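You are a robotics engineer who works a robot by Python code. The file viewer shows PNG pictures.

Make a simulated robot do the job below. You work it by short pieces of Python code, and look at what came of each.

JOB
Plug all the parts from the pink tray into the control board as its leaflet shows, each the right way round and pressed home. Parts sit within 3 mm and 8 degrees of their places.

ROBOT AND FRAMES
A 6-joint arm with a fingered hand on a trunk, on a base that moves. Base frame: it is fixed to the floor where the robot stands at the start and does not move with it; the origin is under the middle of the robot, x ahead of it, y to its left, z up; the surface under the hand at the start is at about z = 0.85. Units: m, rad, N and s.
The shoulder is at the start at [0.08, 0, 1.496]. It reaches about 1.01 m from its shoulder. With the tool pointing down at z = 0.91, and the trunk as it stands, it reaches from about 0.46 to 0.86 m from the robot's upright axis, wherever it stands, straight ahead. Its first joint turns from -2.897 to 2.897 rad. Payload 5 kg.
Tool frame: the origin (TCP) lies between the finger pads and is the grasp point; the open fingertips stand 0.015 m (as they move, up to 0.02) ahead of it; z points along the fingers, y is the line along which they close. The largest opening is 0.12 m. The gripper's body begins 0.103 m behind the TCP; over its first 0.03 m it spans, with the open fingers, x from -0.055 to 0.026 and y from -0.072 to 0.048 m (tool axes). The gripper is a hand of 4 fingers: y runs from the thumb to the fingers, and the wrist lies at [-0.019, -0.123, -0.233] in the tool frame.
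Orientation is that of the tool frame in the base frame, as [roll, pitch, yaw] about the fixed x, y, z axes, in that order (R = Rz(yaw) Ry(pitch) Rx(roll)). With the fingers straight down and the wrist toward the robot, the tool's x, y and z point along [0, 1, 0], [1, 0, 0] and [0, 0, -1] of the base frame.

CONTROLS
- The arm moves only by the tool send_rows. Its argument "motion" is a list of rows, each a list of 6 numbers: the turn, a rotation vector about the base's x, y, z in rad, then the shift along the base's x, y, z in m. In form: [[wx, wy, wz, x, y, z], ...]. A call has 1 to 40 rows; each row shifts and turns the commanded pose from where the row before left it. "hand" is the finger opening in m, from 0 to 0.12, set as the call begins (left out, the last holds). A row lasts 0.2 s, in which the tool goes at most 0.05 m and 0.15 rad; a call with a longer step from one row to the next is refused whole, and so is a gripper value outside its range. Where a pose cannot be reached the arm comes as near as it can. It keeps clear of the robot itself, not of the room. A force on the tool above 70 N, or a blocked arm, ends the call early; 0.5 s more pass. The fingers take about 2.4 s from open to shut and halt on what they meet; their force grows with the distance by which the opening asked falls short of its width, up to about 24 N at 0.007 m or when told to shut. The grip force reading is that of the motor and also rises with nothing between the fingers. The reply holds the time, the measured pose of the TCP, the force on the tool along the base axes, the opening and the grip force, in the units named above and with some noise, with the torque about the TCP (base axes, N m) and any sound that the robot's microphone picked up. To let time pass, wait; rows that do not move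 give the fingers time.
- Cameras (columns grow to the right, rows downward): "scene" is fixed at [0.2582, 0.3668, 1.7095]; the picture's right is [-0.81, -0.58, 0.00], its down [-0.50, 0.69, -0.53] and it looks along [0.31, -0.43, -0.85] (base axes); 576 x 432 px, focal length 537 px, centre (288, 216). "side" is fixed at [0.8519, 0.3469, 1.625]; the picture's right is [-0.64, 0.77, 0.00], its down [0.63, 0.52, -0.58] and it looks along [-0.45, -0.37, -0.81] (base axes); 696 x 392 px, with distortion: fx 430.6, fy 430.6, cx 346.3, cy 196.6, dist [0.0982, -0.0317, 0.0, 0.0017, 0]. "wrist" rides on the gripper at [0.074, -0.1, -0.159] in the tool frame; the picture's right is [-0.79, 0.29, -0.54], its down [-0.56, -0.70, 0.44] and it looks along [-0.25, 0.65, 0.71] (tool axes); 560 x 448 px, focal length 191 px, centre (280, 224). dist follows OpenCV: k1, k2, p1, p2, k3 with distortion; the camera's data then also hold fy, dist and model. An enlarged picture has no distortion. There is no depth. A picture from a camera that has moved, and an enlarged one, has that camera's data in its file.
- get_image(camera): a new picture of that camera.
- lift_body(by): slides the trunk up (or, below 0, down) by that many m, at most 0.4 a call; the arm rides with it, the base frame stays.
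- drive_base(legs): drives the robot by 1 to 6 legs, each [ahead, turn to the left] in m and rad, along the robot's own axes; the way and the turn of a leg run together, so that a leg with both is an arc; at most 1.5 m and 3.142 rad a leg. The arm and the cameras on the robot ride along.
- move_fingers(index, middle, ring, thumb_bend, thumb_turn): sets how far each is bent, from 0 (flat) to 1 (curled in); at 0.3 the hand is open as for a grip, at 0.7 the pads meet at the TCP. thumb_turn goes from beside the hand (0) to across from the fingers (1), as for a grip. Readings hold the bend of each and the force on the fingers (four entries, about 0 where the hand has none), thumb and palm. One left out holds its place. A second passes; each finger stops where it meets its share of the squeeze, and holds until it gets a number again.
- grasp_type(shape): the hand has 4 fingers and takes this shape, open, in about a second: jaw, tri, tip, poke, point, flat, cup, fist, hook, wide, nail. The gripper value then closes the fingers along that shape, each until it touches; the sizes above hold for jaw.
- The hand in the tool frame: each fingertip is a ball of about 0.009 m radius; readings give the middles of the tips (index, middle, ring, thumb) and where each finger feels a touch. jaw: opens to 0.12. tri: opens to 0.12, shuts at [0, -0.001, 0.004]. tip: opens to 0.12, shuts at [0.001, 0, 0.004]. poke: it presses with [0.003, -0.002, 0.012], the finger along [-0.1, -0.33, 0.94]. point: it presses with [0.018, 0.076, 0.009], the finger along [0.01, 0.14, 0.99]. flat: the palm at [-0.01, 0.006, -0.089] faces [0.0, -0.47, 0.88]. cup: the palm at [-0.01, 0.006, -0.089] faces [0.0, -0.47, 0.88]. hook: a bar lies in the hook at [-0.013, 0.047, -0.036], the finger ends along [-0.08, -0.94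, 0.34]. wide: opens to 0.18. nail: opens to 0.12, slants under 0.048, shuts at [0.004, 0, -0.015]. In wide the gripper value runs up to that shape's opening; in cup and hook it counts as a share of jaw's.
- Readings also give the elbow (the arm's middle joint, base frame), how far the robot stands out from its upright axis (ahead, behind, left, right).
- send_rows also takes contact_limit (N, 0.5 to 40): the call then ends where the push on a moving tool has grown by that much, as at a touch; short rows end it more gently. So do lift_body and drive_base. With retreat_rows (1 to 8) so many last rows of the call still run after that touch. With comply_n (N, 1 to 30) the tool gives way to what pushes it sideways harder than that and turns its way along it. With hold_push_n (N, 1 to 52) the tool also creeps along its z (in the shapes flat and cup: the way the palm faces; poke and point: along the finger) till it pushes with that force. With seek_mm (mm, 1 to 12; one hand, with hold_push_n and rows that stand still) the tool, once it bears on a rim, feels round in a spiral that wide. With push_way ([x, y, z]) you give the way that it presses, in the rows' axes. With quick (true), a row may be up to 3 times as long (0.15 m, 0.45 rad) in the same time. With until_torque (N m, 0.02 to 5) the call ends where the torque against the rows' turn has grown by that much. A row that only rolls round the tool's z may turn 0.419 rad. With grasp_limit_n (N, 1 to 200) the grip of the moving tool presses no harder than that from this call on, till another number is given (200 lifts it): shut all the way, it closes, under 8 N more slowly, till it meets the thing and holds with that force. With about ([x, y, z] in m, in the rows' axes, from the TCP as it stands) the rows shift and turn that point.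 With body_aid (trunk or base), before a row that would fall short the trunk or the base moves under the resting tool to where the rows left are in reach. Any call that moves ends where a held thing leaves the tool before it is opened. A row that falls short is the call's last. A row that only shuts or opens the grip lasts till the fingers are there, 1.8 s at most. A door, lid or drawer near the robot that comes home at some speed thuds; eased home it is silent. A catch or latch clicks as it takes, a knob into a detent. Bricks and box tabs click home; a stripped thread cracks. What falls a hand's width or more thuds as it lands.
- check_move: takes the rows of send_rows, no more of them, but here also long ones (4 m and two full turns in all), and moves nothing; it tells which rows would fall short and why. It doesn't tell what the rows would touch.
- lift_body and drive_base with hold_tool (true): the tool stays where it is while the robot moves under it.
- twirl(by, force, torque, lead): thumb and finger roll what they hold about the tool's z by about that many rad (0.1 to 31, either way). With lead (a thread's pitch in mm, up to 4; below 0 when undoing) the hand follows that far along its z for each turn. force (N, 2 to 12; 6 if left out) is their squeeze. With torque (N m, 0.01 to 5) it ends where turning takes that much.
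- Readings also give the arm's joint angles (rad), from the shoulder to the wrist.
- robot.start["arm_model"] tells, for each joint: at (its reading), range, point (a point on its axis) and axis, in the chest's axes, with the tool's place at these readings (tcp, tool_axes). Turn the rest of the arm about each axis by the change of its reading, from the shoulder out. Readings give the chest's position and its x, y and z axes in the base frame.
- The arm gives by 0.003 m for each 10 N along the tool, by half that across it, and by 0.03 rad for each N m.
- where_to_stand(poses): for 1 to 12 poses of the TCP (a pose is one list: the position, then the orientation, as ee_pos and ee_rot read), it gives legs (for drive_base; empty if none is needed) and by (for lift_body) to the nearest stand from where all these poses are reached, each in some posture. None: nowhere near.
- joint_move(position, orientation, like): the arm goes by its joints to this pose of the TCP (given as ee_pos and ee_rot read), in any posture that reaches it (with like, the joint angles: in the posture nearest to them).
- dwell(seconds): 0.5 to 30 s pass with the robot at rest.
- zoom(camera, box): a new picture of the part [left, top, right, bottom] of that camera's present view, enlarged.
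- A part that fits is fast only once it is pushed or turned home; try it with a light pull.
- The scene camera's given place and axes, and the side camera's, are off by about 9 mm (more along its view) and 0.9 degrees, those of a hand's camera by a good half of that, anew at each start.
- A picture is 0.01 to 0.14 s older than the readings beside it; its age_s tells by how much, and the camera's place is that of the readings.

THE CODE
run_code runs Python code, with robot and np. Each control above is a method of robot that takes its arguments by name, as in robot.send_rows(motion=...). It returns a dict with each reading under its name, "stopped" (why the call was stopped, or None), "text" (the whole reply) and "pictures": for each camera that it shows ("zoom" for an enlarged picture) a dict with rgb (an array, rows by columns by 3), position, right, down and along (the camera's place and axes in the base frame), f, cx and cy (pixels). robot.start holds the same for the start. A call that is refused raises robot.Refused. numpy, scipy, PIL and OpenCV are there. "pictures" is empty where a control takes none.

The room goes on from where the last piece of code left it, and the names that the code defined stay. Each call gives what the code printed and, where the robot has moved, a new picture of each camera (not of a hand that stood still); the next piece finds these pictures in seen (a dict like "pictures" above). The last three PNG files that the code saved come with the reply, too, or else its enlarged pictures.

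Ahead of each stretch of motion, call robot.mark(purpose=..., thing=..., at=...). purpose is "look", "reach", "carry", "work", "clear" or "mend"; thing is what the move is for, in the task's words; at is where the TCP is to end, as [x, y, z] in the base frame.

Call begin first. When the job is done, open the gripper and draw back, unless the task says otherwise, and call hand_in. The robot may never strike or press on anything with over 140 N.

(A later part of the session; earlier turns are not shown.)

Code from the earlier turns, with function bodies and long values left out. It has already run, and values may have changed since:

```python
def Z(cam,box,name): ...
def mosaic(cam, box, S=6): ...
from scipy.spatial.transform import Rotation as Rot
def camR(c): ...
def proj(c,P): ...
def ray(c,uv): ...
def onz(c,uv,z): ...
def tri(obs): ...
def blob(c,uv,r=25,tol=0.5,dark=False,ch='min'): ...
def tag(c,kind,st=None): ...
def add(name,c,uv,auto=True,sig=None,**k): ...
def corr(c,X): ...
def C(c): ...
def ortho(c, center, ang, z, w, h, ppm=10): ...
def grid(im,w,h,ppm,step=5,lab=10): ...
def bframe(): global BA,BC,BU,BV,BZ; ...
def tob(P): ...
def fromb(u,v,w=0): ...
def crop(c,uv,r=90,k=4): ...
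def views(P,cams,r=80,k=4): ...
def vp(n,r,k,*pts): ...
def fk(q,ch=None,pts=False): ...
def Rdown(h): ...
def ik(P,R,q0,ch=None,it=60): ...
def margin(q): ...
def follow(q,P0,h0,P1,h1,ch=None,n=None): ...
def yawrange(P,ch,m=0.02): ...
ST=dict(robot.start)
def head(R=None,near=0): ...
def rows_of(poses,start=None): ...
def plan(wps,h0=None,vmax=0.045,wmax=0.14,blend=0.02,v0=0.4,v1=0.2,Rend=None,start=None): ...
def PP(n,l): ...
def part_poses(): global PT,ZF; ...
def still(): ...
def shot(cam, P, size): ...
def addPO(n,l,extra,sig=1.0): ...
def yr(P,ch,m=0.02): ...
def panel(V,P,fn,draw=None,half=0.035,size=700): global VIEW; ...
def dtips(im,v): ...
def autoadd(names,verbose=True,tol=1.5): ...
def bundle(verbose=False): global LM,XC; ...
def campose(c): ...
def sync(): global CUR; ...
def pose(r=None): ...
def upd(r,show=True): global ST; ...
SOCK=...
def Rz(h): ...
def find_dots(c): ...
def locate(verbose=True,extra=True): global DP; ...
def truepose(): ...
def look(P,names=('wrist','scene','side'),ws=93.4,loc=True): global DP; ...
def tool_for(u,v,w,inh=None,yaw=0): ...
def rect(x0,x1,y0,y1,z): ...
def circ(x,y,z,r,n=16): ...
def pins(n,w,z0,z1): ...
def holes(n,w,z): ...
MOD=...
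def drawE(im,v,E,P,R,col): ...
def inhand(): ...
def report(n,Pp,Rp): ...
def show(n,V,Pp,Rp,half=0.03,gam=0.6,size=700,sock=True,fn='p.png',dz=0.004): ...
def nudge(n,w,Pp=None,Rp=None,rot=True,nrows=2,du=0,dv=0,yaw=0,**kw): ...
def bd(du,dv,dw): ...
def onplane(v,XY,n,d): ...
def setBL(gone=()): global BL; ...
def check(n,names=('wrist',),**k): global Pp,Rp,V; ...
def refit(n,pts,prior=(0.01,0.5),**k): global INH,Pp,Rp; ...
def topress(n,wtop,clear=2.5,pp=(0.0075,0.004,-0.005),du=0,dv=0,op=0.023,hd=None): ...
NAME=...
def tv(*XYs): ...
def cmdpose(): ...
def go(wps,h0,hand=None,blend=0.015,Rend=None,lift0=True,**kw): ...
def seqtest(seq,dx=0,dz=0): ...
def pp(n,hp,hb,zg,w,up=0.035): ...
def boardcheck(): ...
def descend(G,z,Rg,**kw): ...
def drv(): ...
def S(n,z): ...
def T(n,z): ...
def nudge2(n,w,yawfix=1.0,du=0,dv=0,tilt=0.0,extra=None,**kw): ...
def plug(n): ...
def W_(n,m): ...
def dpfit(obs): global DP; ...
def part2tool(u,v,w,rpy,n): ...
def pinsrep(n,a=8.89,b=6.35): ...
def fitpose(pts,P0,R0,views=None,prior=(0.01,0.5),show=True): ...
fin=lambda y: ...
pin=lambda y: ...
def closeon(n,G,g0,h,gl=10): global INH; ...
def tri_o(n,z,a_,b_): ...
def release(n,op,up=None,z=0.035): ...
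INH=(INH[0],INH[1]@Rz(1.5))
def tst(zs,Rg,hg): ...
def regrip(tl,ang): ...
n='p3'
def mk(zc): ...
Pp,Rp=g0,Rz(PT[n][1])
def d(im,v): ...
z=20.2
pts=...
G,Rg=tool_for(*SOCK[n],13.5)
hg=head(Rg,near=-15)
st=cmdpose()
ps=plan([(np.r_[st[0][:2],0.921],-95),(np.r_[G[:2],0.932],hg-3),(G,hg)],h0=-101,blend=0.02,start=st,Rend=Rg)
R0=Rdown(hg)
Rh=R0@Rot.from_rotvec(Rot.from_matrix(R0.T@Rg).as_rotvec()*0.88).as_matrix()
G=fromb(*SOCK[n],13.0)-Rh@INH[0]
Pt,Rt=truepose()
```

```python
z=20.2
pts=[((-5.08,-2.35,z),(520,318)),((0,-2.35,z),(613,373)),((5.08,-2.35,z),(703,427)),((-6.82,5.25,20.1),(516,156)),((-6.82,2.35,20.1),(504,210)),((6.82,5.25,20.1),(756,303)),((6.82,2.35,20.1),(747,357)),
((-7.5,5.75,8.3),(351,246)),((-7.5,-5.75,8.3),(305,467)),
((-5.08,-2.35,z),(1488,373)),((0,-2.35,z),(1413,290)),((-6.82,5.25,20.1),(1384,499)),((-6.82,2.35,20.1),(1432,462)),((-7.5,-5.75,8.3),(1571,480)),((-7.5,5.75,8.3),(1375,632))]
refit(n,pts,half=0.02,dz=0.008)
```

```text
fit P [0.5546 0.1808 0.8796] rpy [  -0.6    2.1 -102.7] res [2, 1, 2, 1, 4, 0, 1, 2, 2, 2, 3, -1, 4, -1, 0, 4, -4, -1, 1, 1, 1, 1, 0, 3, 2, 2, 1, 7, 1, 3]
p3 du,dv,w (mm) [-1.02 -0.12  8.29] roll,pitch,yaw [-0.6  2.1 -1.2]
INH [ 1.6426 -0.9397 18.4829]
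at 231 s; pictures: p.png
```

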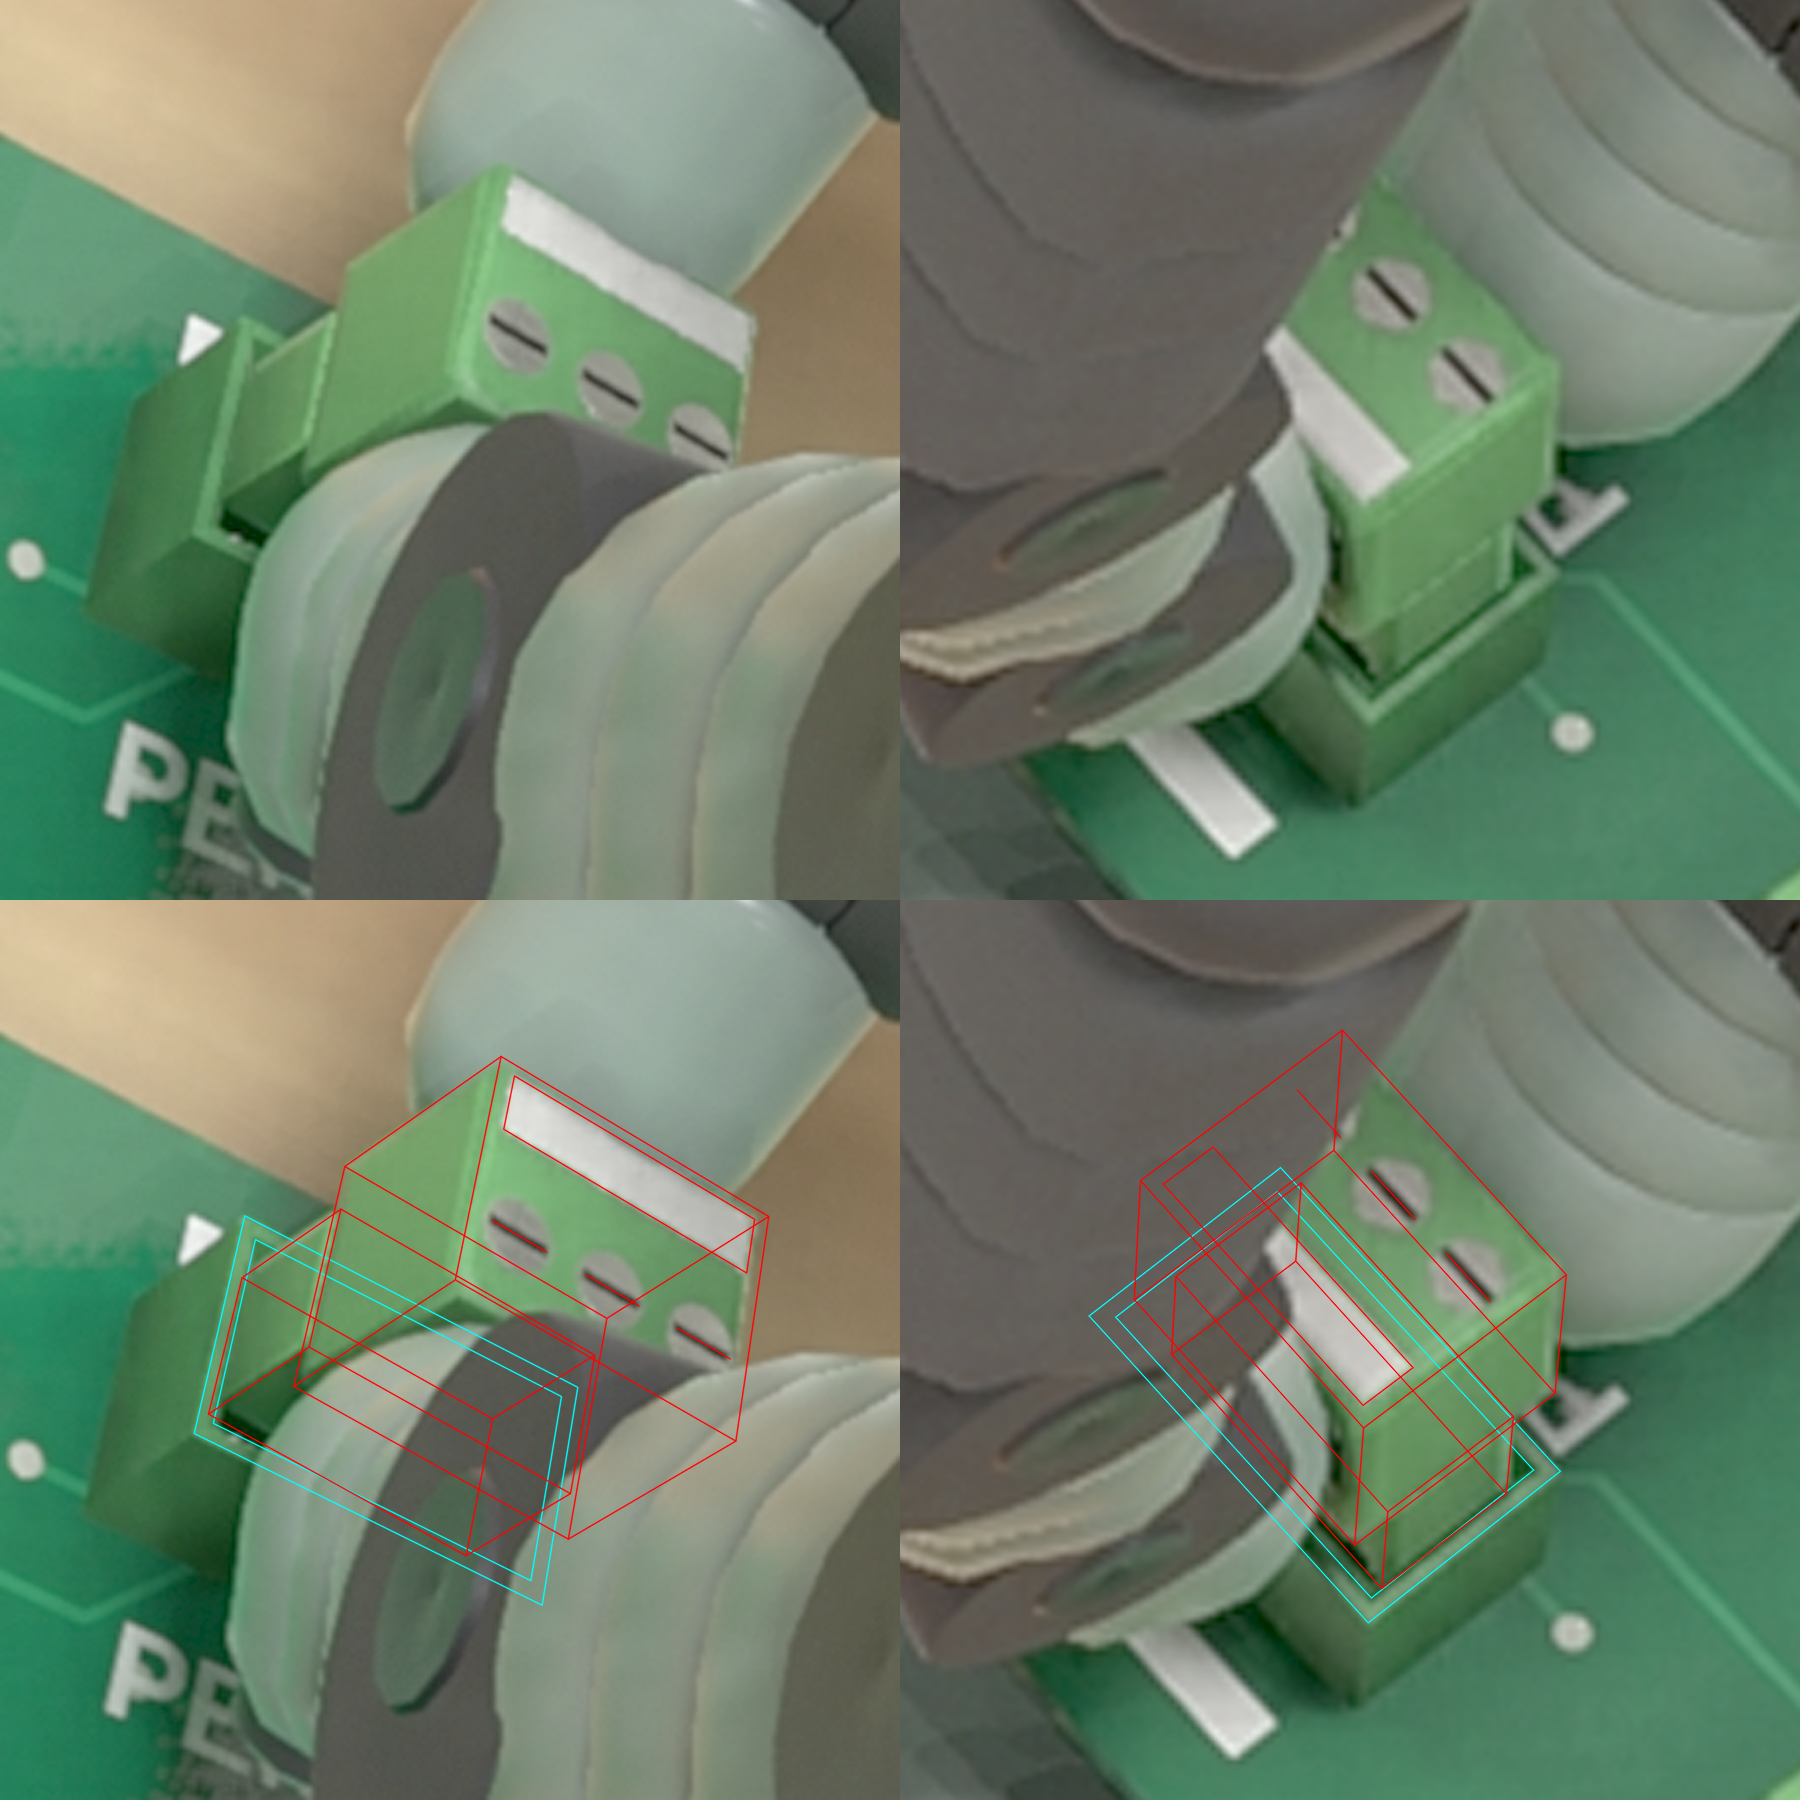

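```python
r0=bd(0.5,0,-1.0);r0[2]=np.radians(-1.0)
upd(robot.send_rows(motion=[r0,bd(0,0,-2.2),bd(0,0,-2.0),bd(0,0,-1.5)],contact_limit=9,grasp_limit_n=13,hand=0.0))
check(n,('wrist','side'),half=0.02,dz=0.009)
```

```text
t 232.5 P [0.5521 0.18   0.8956] ee-P [-1.2 -0.2  0. ] head -17.69 tilt [ 7.49 -1.77] F [-2.3, -1.9, 12.2] M [0.03, 0.01, -0.03] open 0.0107 grip 13.0 ff [12.2, 0.1, 0.0, 0.0, 14.0, 0.0] stopped None ['touch: [[0.0014, 0.0072, 0.0037], -, -, [-0.0008, -0.0047, 0.0025]]']
locate n 20 median px 0.22 bad 1 dpose [-2.6  0.1 -1.   0.  -0.4 -0.1]
p3 du,dv,w (mm) [-0.86 -0.53  5.72] roll,pitch,yaw [-0.3  2.3 -1.7]
at 233 s; pictures: scene, wrist, side, p.png
```

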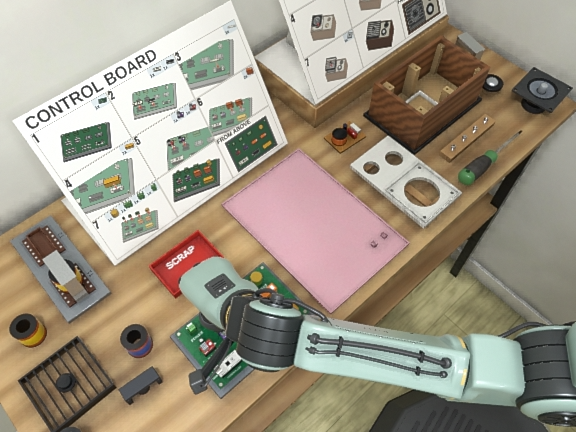

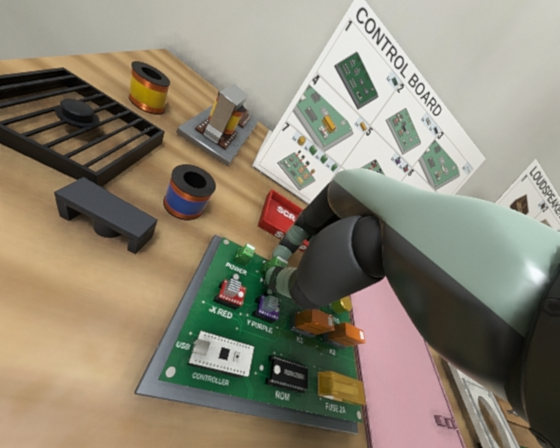

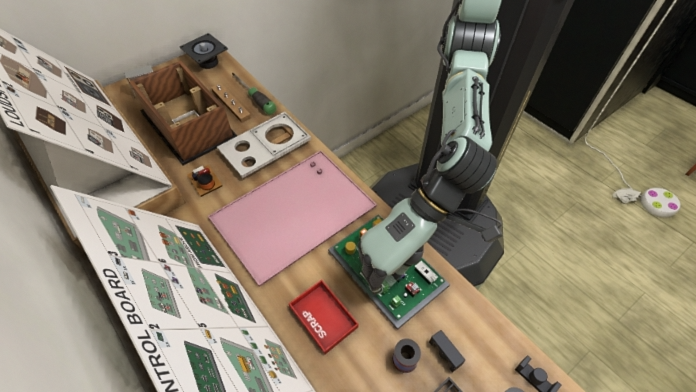

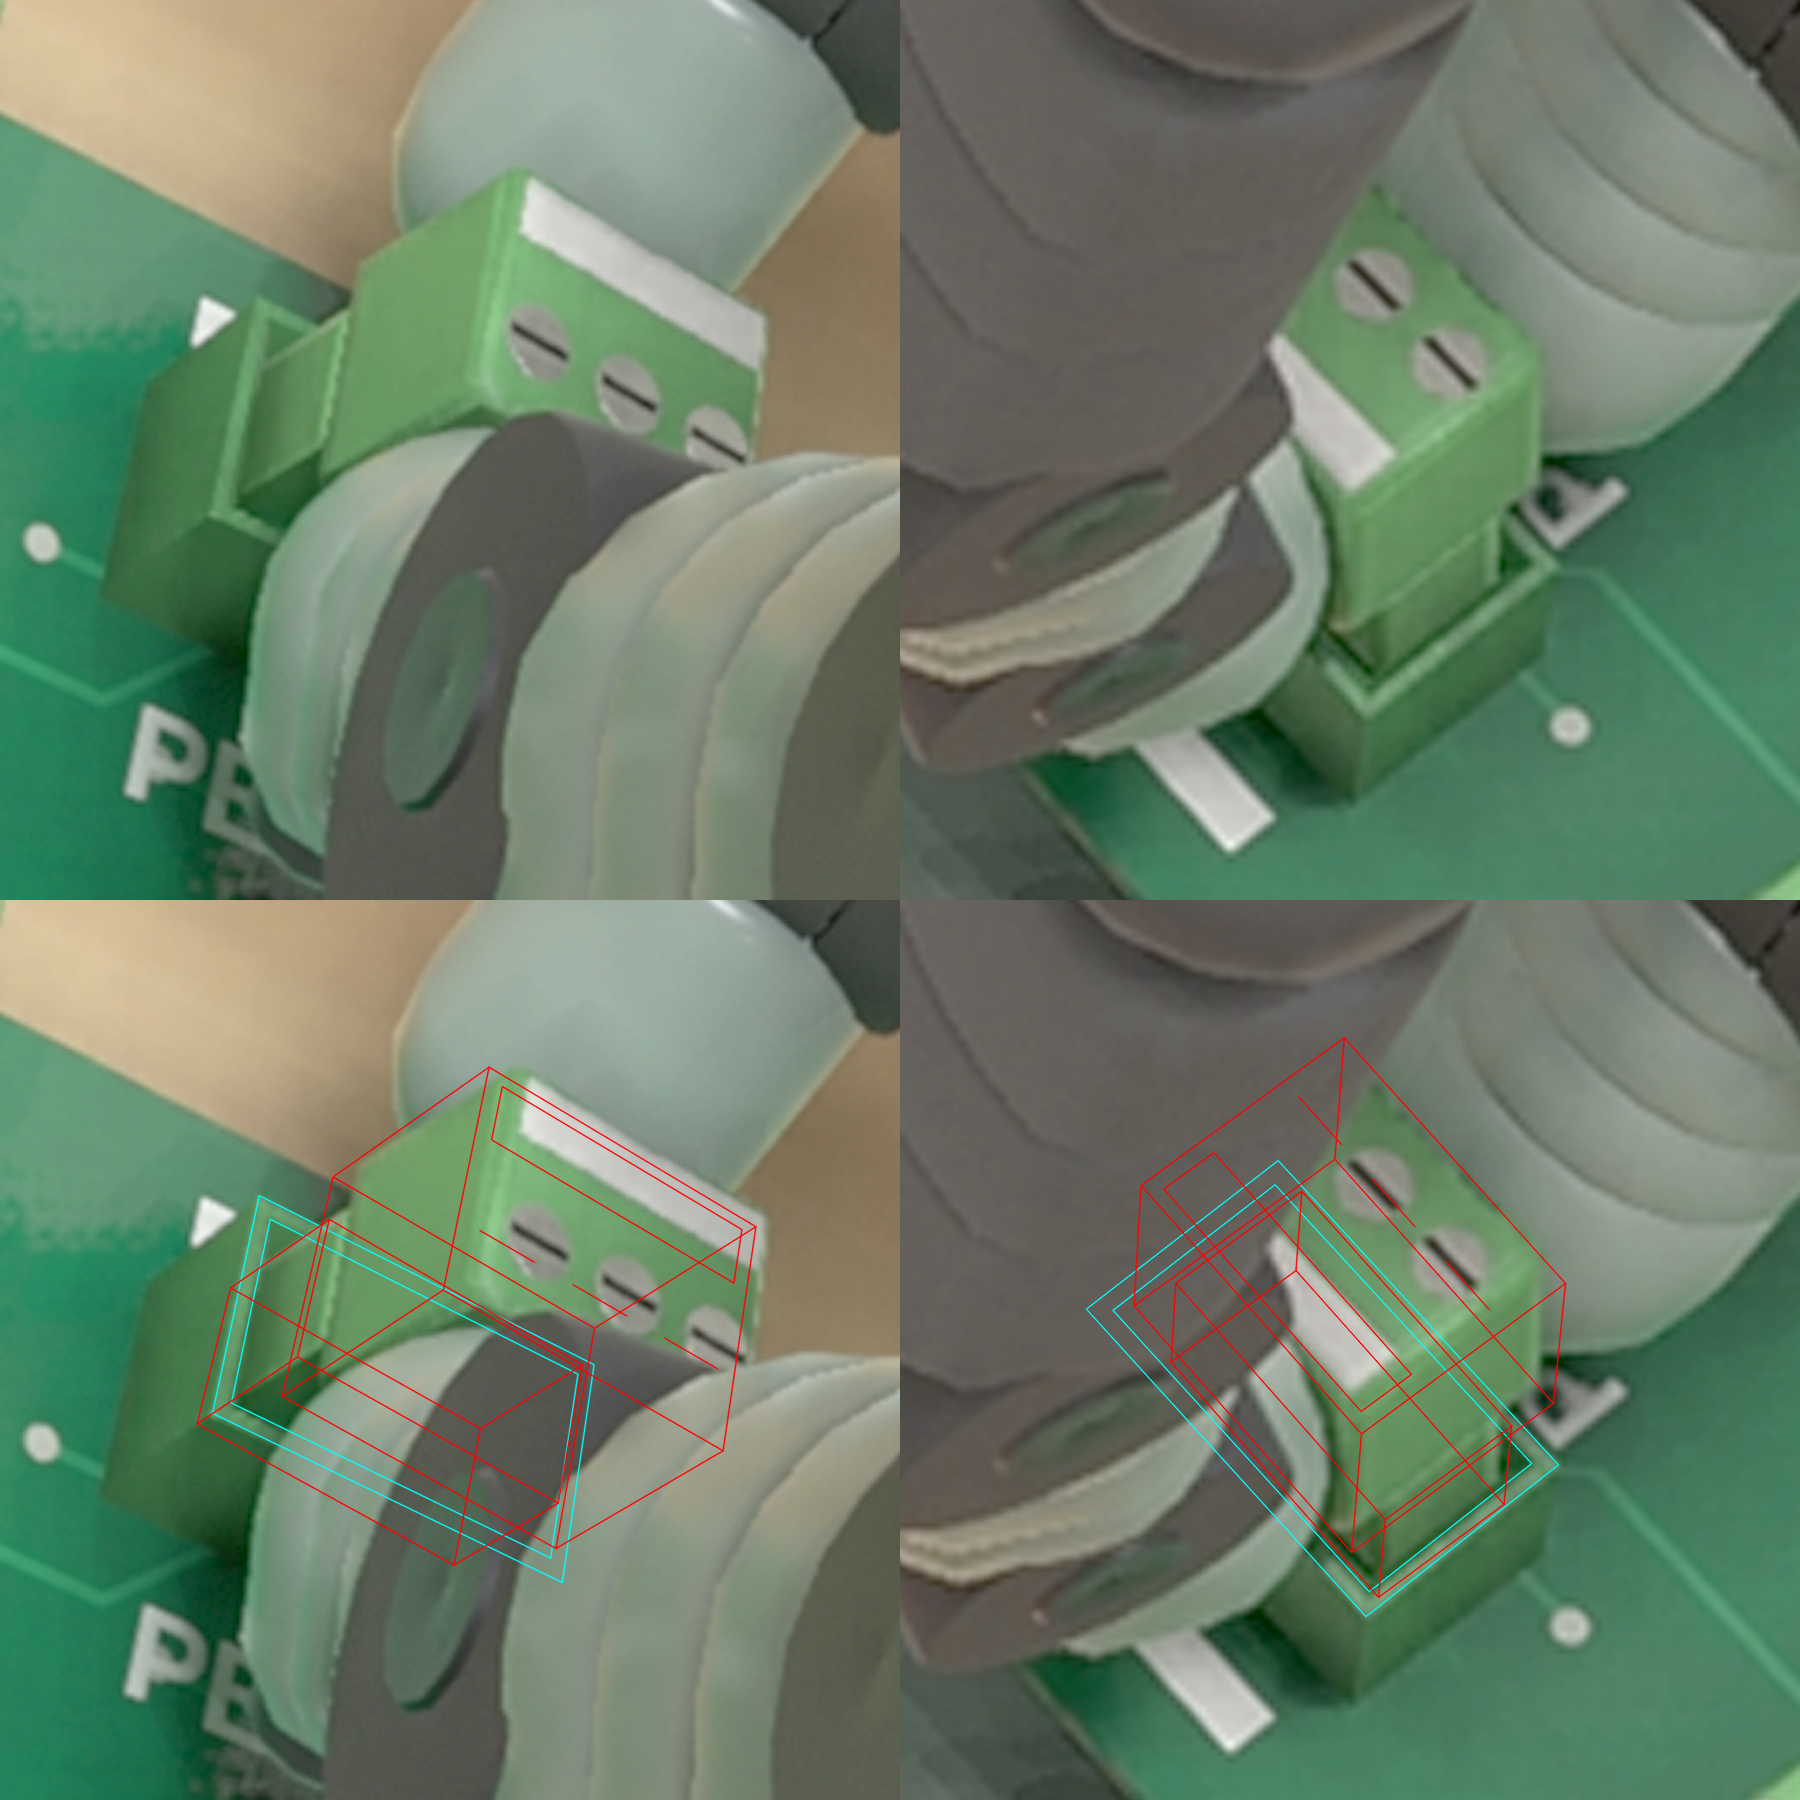

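```python
z=20.2
pts=[((-5.08,-2.35,z),(539,342)),((0,-2.35,z),(629,393)),((5.08,-2.35,z),(718,444)),((-6.82,5.25,20.1),(532,176)),((-6.82,2.35,20.1),(522,232)),((6.82,5.25,20.1),(764,316)),((6.82,2.35,20.1),(757,372)),
((-7.5,5.75,8.3),(360,266)),((-7.5,-5.75,8.3),(321,480)),
((-5.08,-2.35,z),(1451,364)),((0,-2.35,z),(1374,284)),((-6.82,5.25,20.1),(1348,492)),((-6.82,2.35,20.1),(1395,454)),((-7.5,-5.75,8.3),(1535,485)),((-7.5,5.75,8.3),(1348,630))]
refit(n,pts,half=0.02,dz=0.008)
F=np.array(ST['contact_force']);print(F@BU,F@BV)
```

```text
fit P [0.5547 0.1805 0.878 ] rpy [   0.2    4.2 -101.6] res [1, -2, 1, 0, 1, 0, -1, 2, 0, 0, 1, 1, 2, 0, 0, -2, -5, 2, -1, 0, 0, 1, 0, 0, 2, 0, 2, -2, -3, 4]
p3 du,dv,w (mm) [-0.66  0.06  6.65] roll,pitch,yaw [ 0.2  4.2 -0. ]
INH [ 1.5179 -0.2063 17.6381]
2.322593346774105 -1.8723141150780929
at 233 s; pictures: p.png
```

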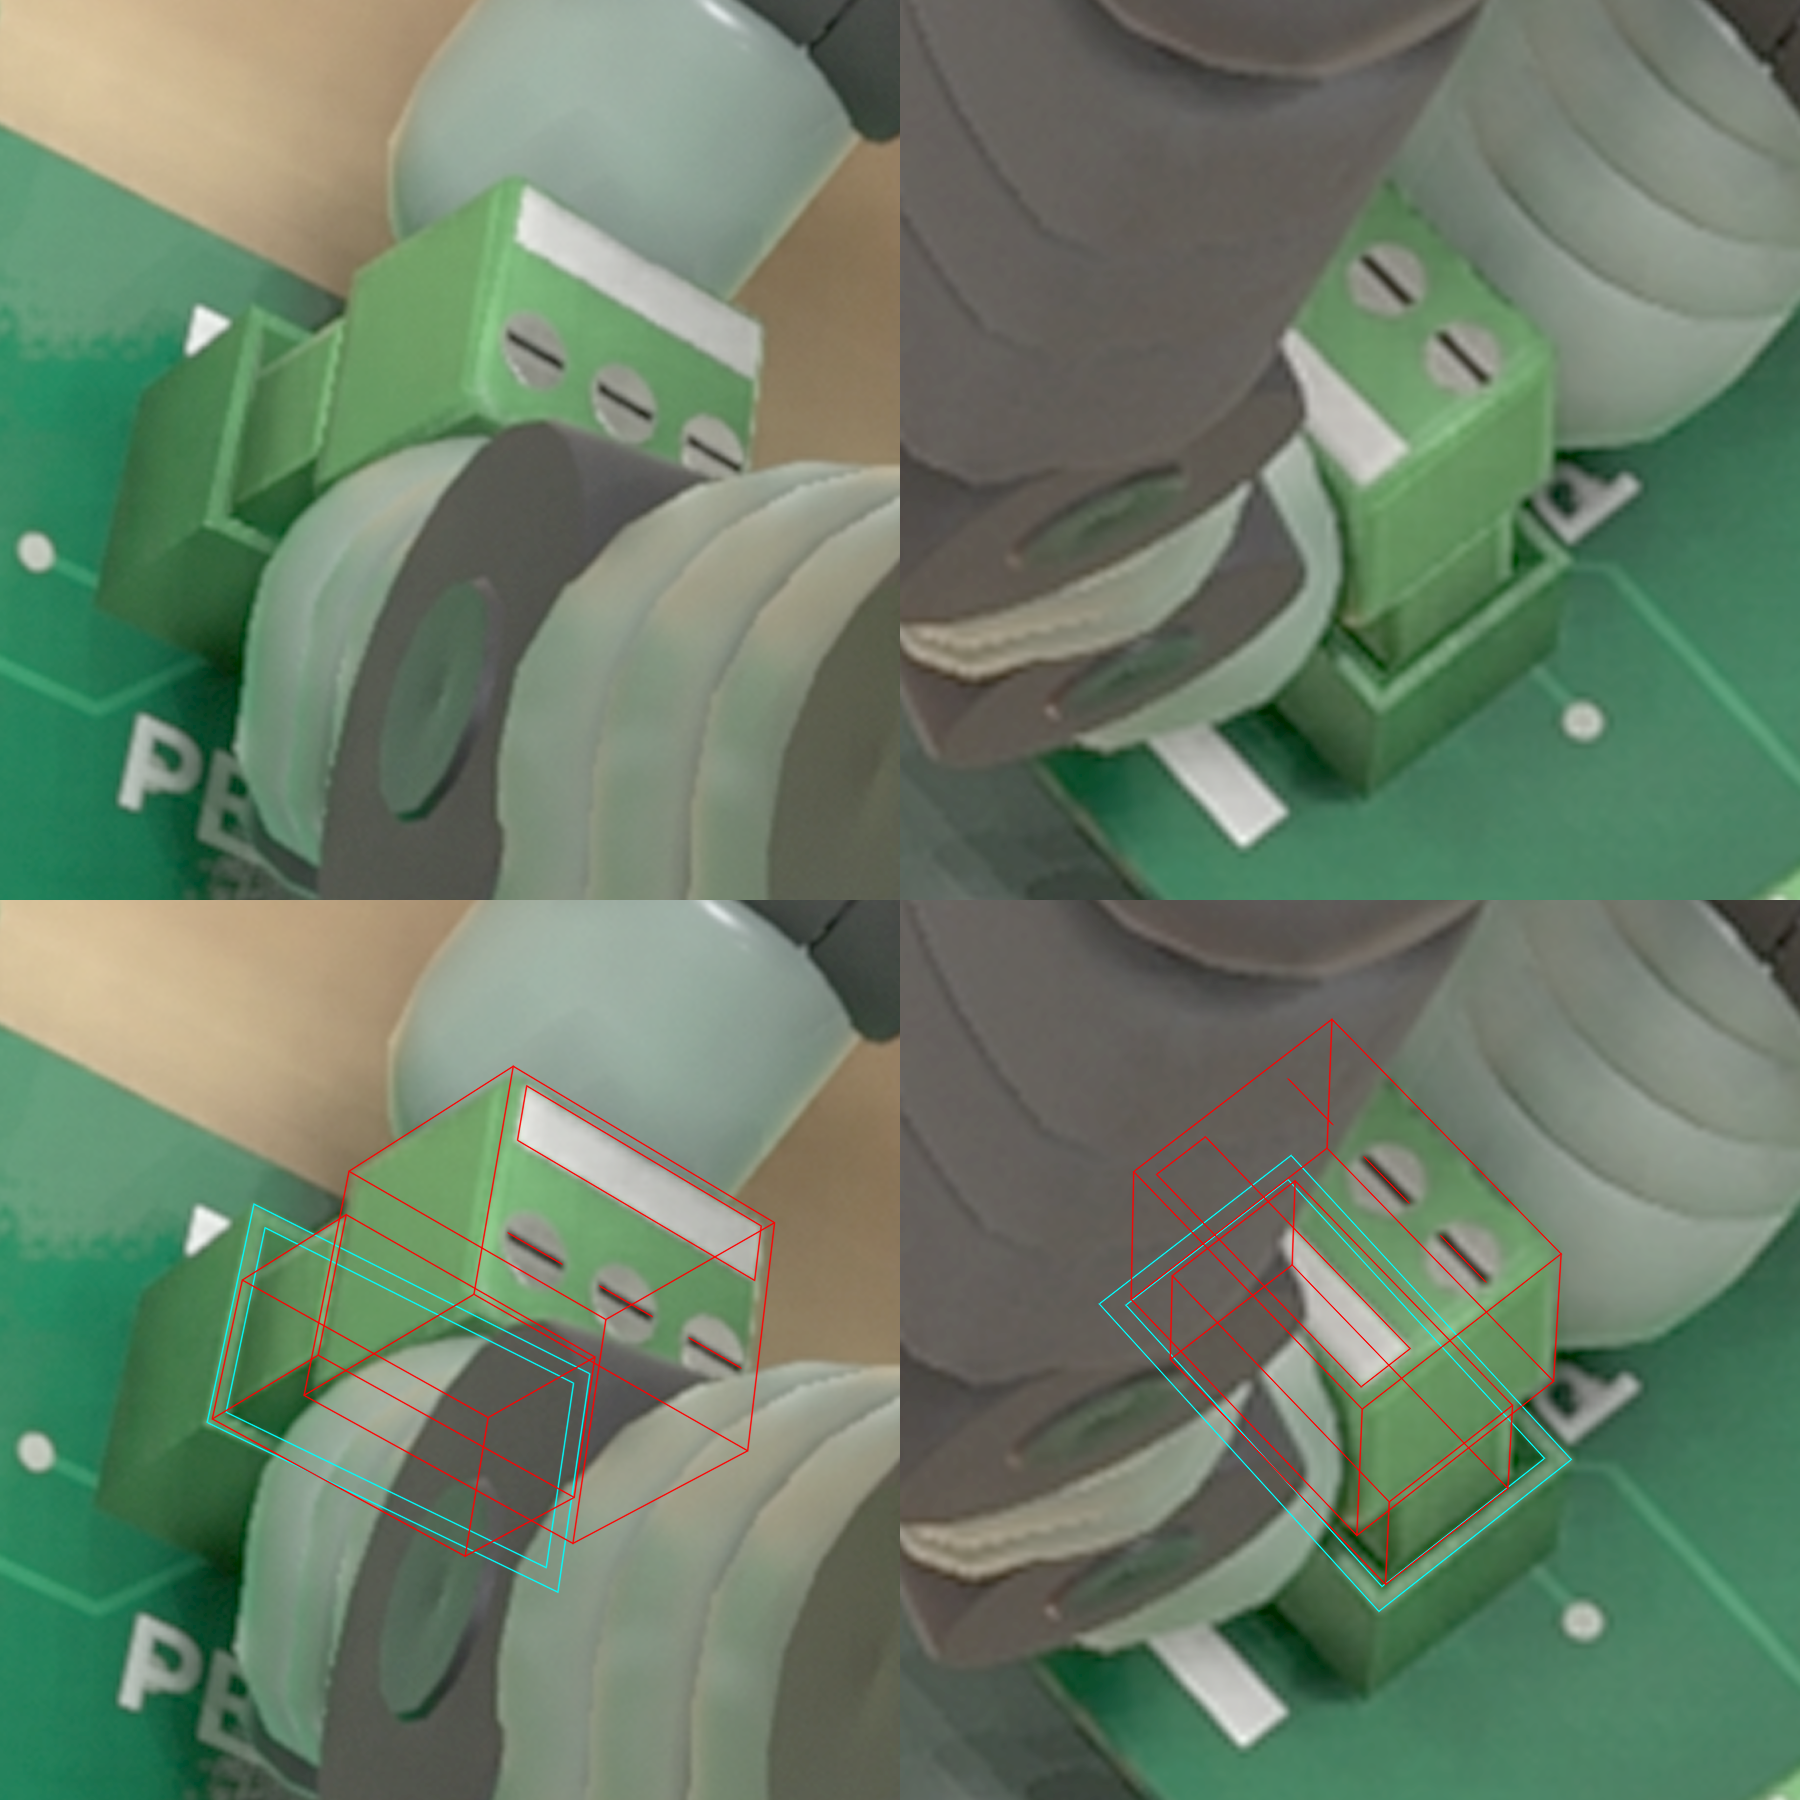

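```python
r0=bd(-0.7,-0.2,-0.6);r0[2]=np.radians(-1.5)
r1=bd(-0.2,0,-1.5);r1[2]=np.radians(-0.7)
upd(robot.send_rows(motion=[r0,r1,bd(0,0,-1.5),bd(0,0,-1.0)],contact_limit=8,grasp_limit_n=16,hand=0.0))
check(n,('wrist','side'),half=0.02,dz=0.009)
```

```text
t 233.5 P [0.5526 0.1818 0.8906] ee-P [-0.5 -1.   0.8] head -20.20 tilt [ 7.29 -2.43] F [-1.2, -1.4, 12.6] M [0.0, 0.02, 0.02] open 0.0111 grip 15.7 ff [15.1, 0.0, 0.0, 0.1, 16.5, 0.1] stopped None ['touch: [[0.0008, 0.0068, 0.0049], -, -, [0.0002, -0.0049, 0.0031]]', 'heard: snap']
locate n 18 median px 0.23 bad 3 dpose [-3.  -0.  -0.9 -0.1 -1.  -0.1]
p3 du,dv,w (mm) [-1.71  0.24  1.75] roll,pitch,yaw [ 0.2  3.8 -2.6]
at 234 s; pictures: scene, wrist, side, p.png
```

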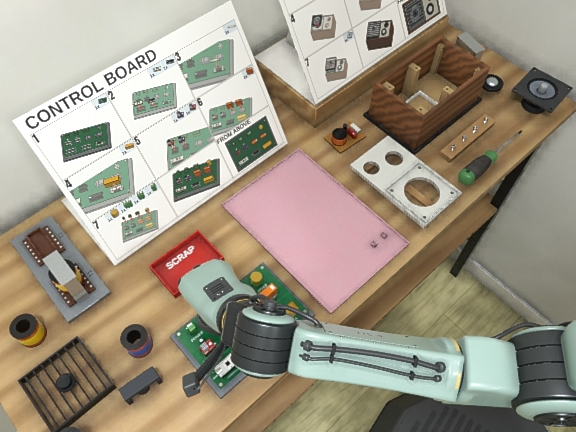

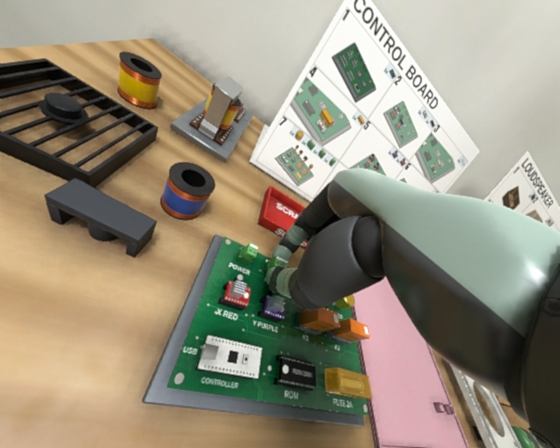

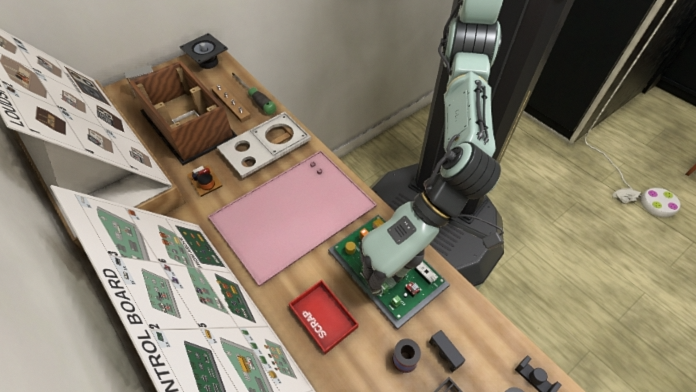

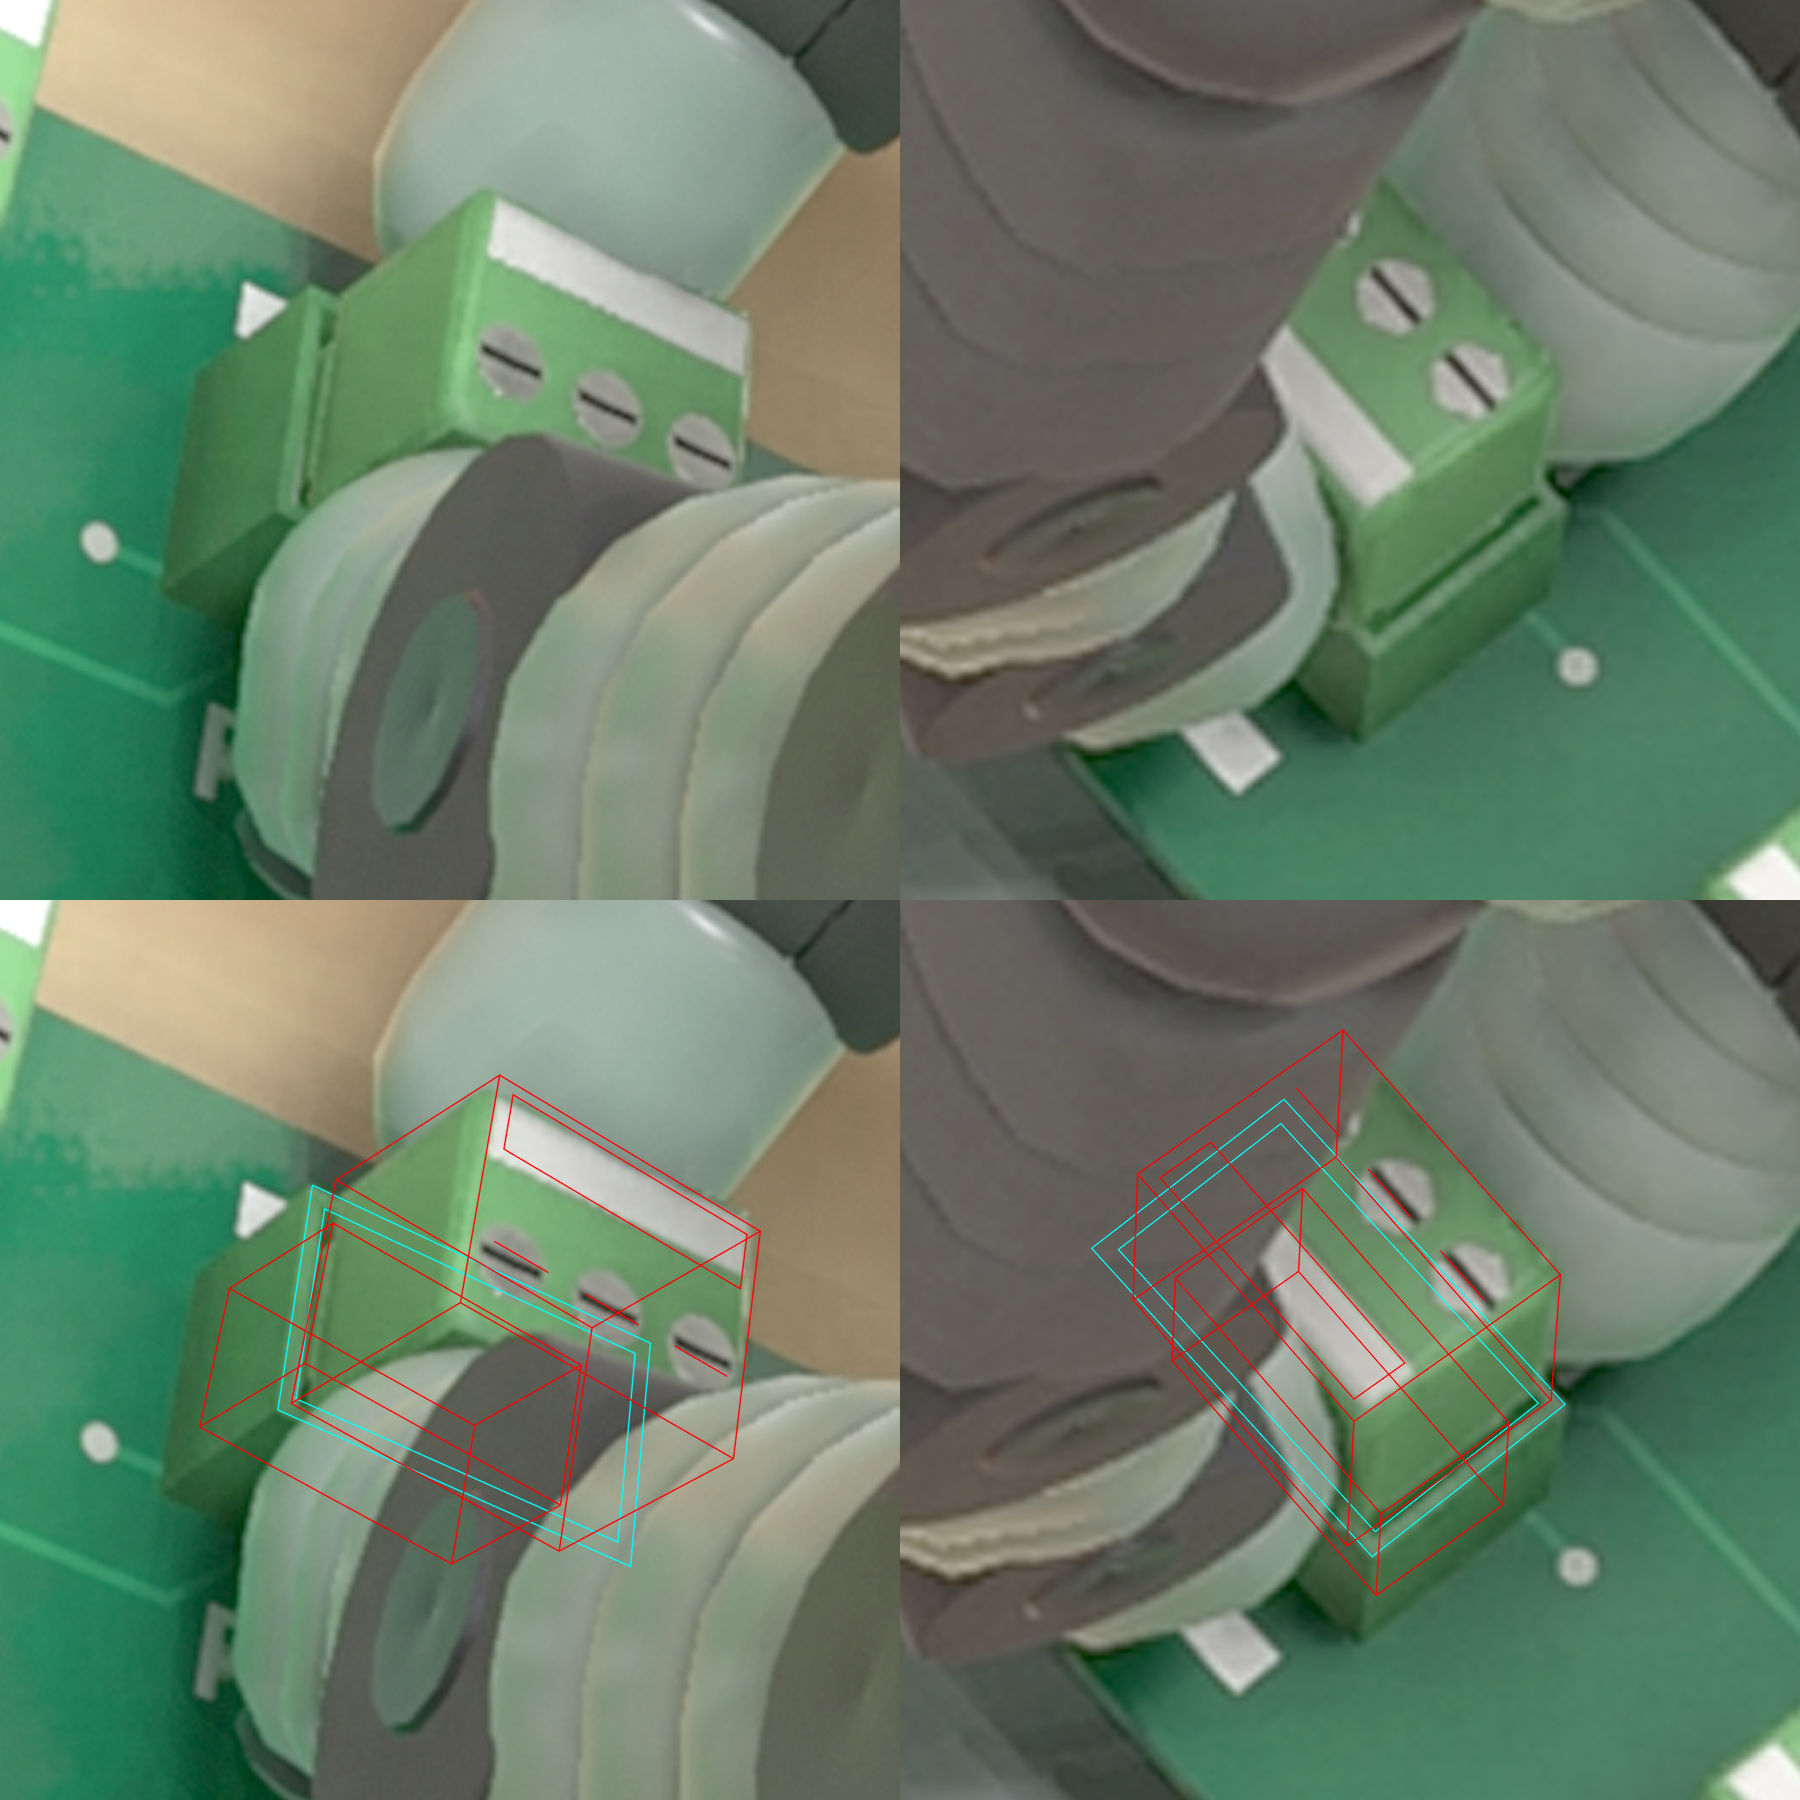

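```python
z=20.2
pts=[((-5.08,-2.35,z),(511,361)),((0,-2.35,z),(607,407)),((5.08,-2.35,z),(702,451)),((-6.82,5.25,20.1),(497,198)),((-6.82,2.35,20.1),(490,254)),((6.82,5.25,20.1),(748,319)),((6.82,2.35,20.1),(742,375)),
((-7.5,5.75,8.3),(339,290)),((-7.5,-5.75,8.3),(314,505)),
((-5.08,-2.35,z),(1471,381)),((0,-2.35,z),(1396,295)),((-6.82,5.25,20.1),(1366,507)),((-6.82,2.35,20.1),(1414,471)),((-7.5,-5.75,8.3),(1541,490)),((-7.5,5.75,8.3),(1358,632))]
Pp,Rp=fitpose(pts,Pp,Rp,prior=(0.01,0.5));report(n,Pp,Rp)
Vx=look(fromb(-34,12,20),('wrist','side'),loc=False)
show('pur',Vx,fromb(*SOCK['pur'],3.1),Rz(np.degrees(BA)),half=0.03,size=900,dz=0.02,sock=False)
```

```text
fit P [0.5549 0.1805 0.8732] rpy [   0.7   -0.2 -102.2] res [1, -1, 1, -1, 1, 0, 1, -1, 0, -1, -1, 1, 0, 0, 2, 0, -11, 8, 0, -1, 0, 1, 1, 1, 3, -1, 0, -2, -10, 4]
p3 du,dv,w (mm) [-0.71  0.31  1.89] roll,pitch,yaw [ 0.7 -0.2 -0.6]
at 234 s; pictures: p.png
```

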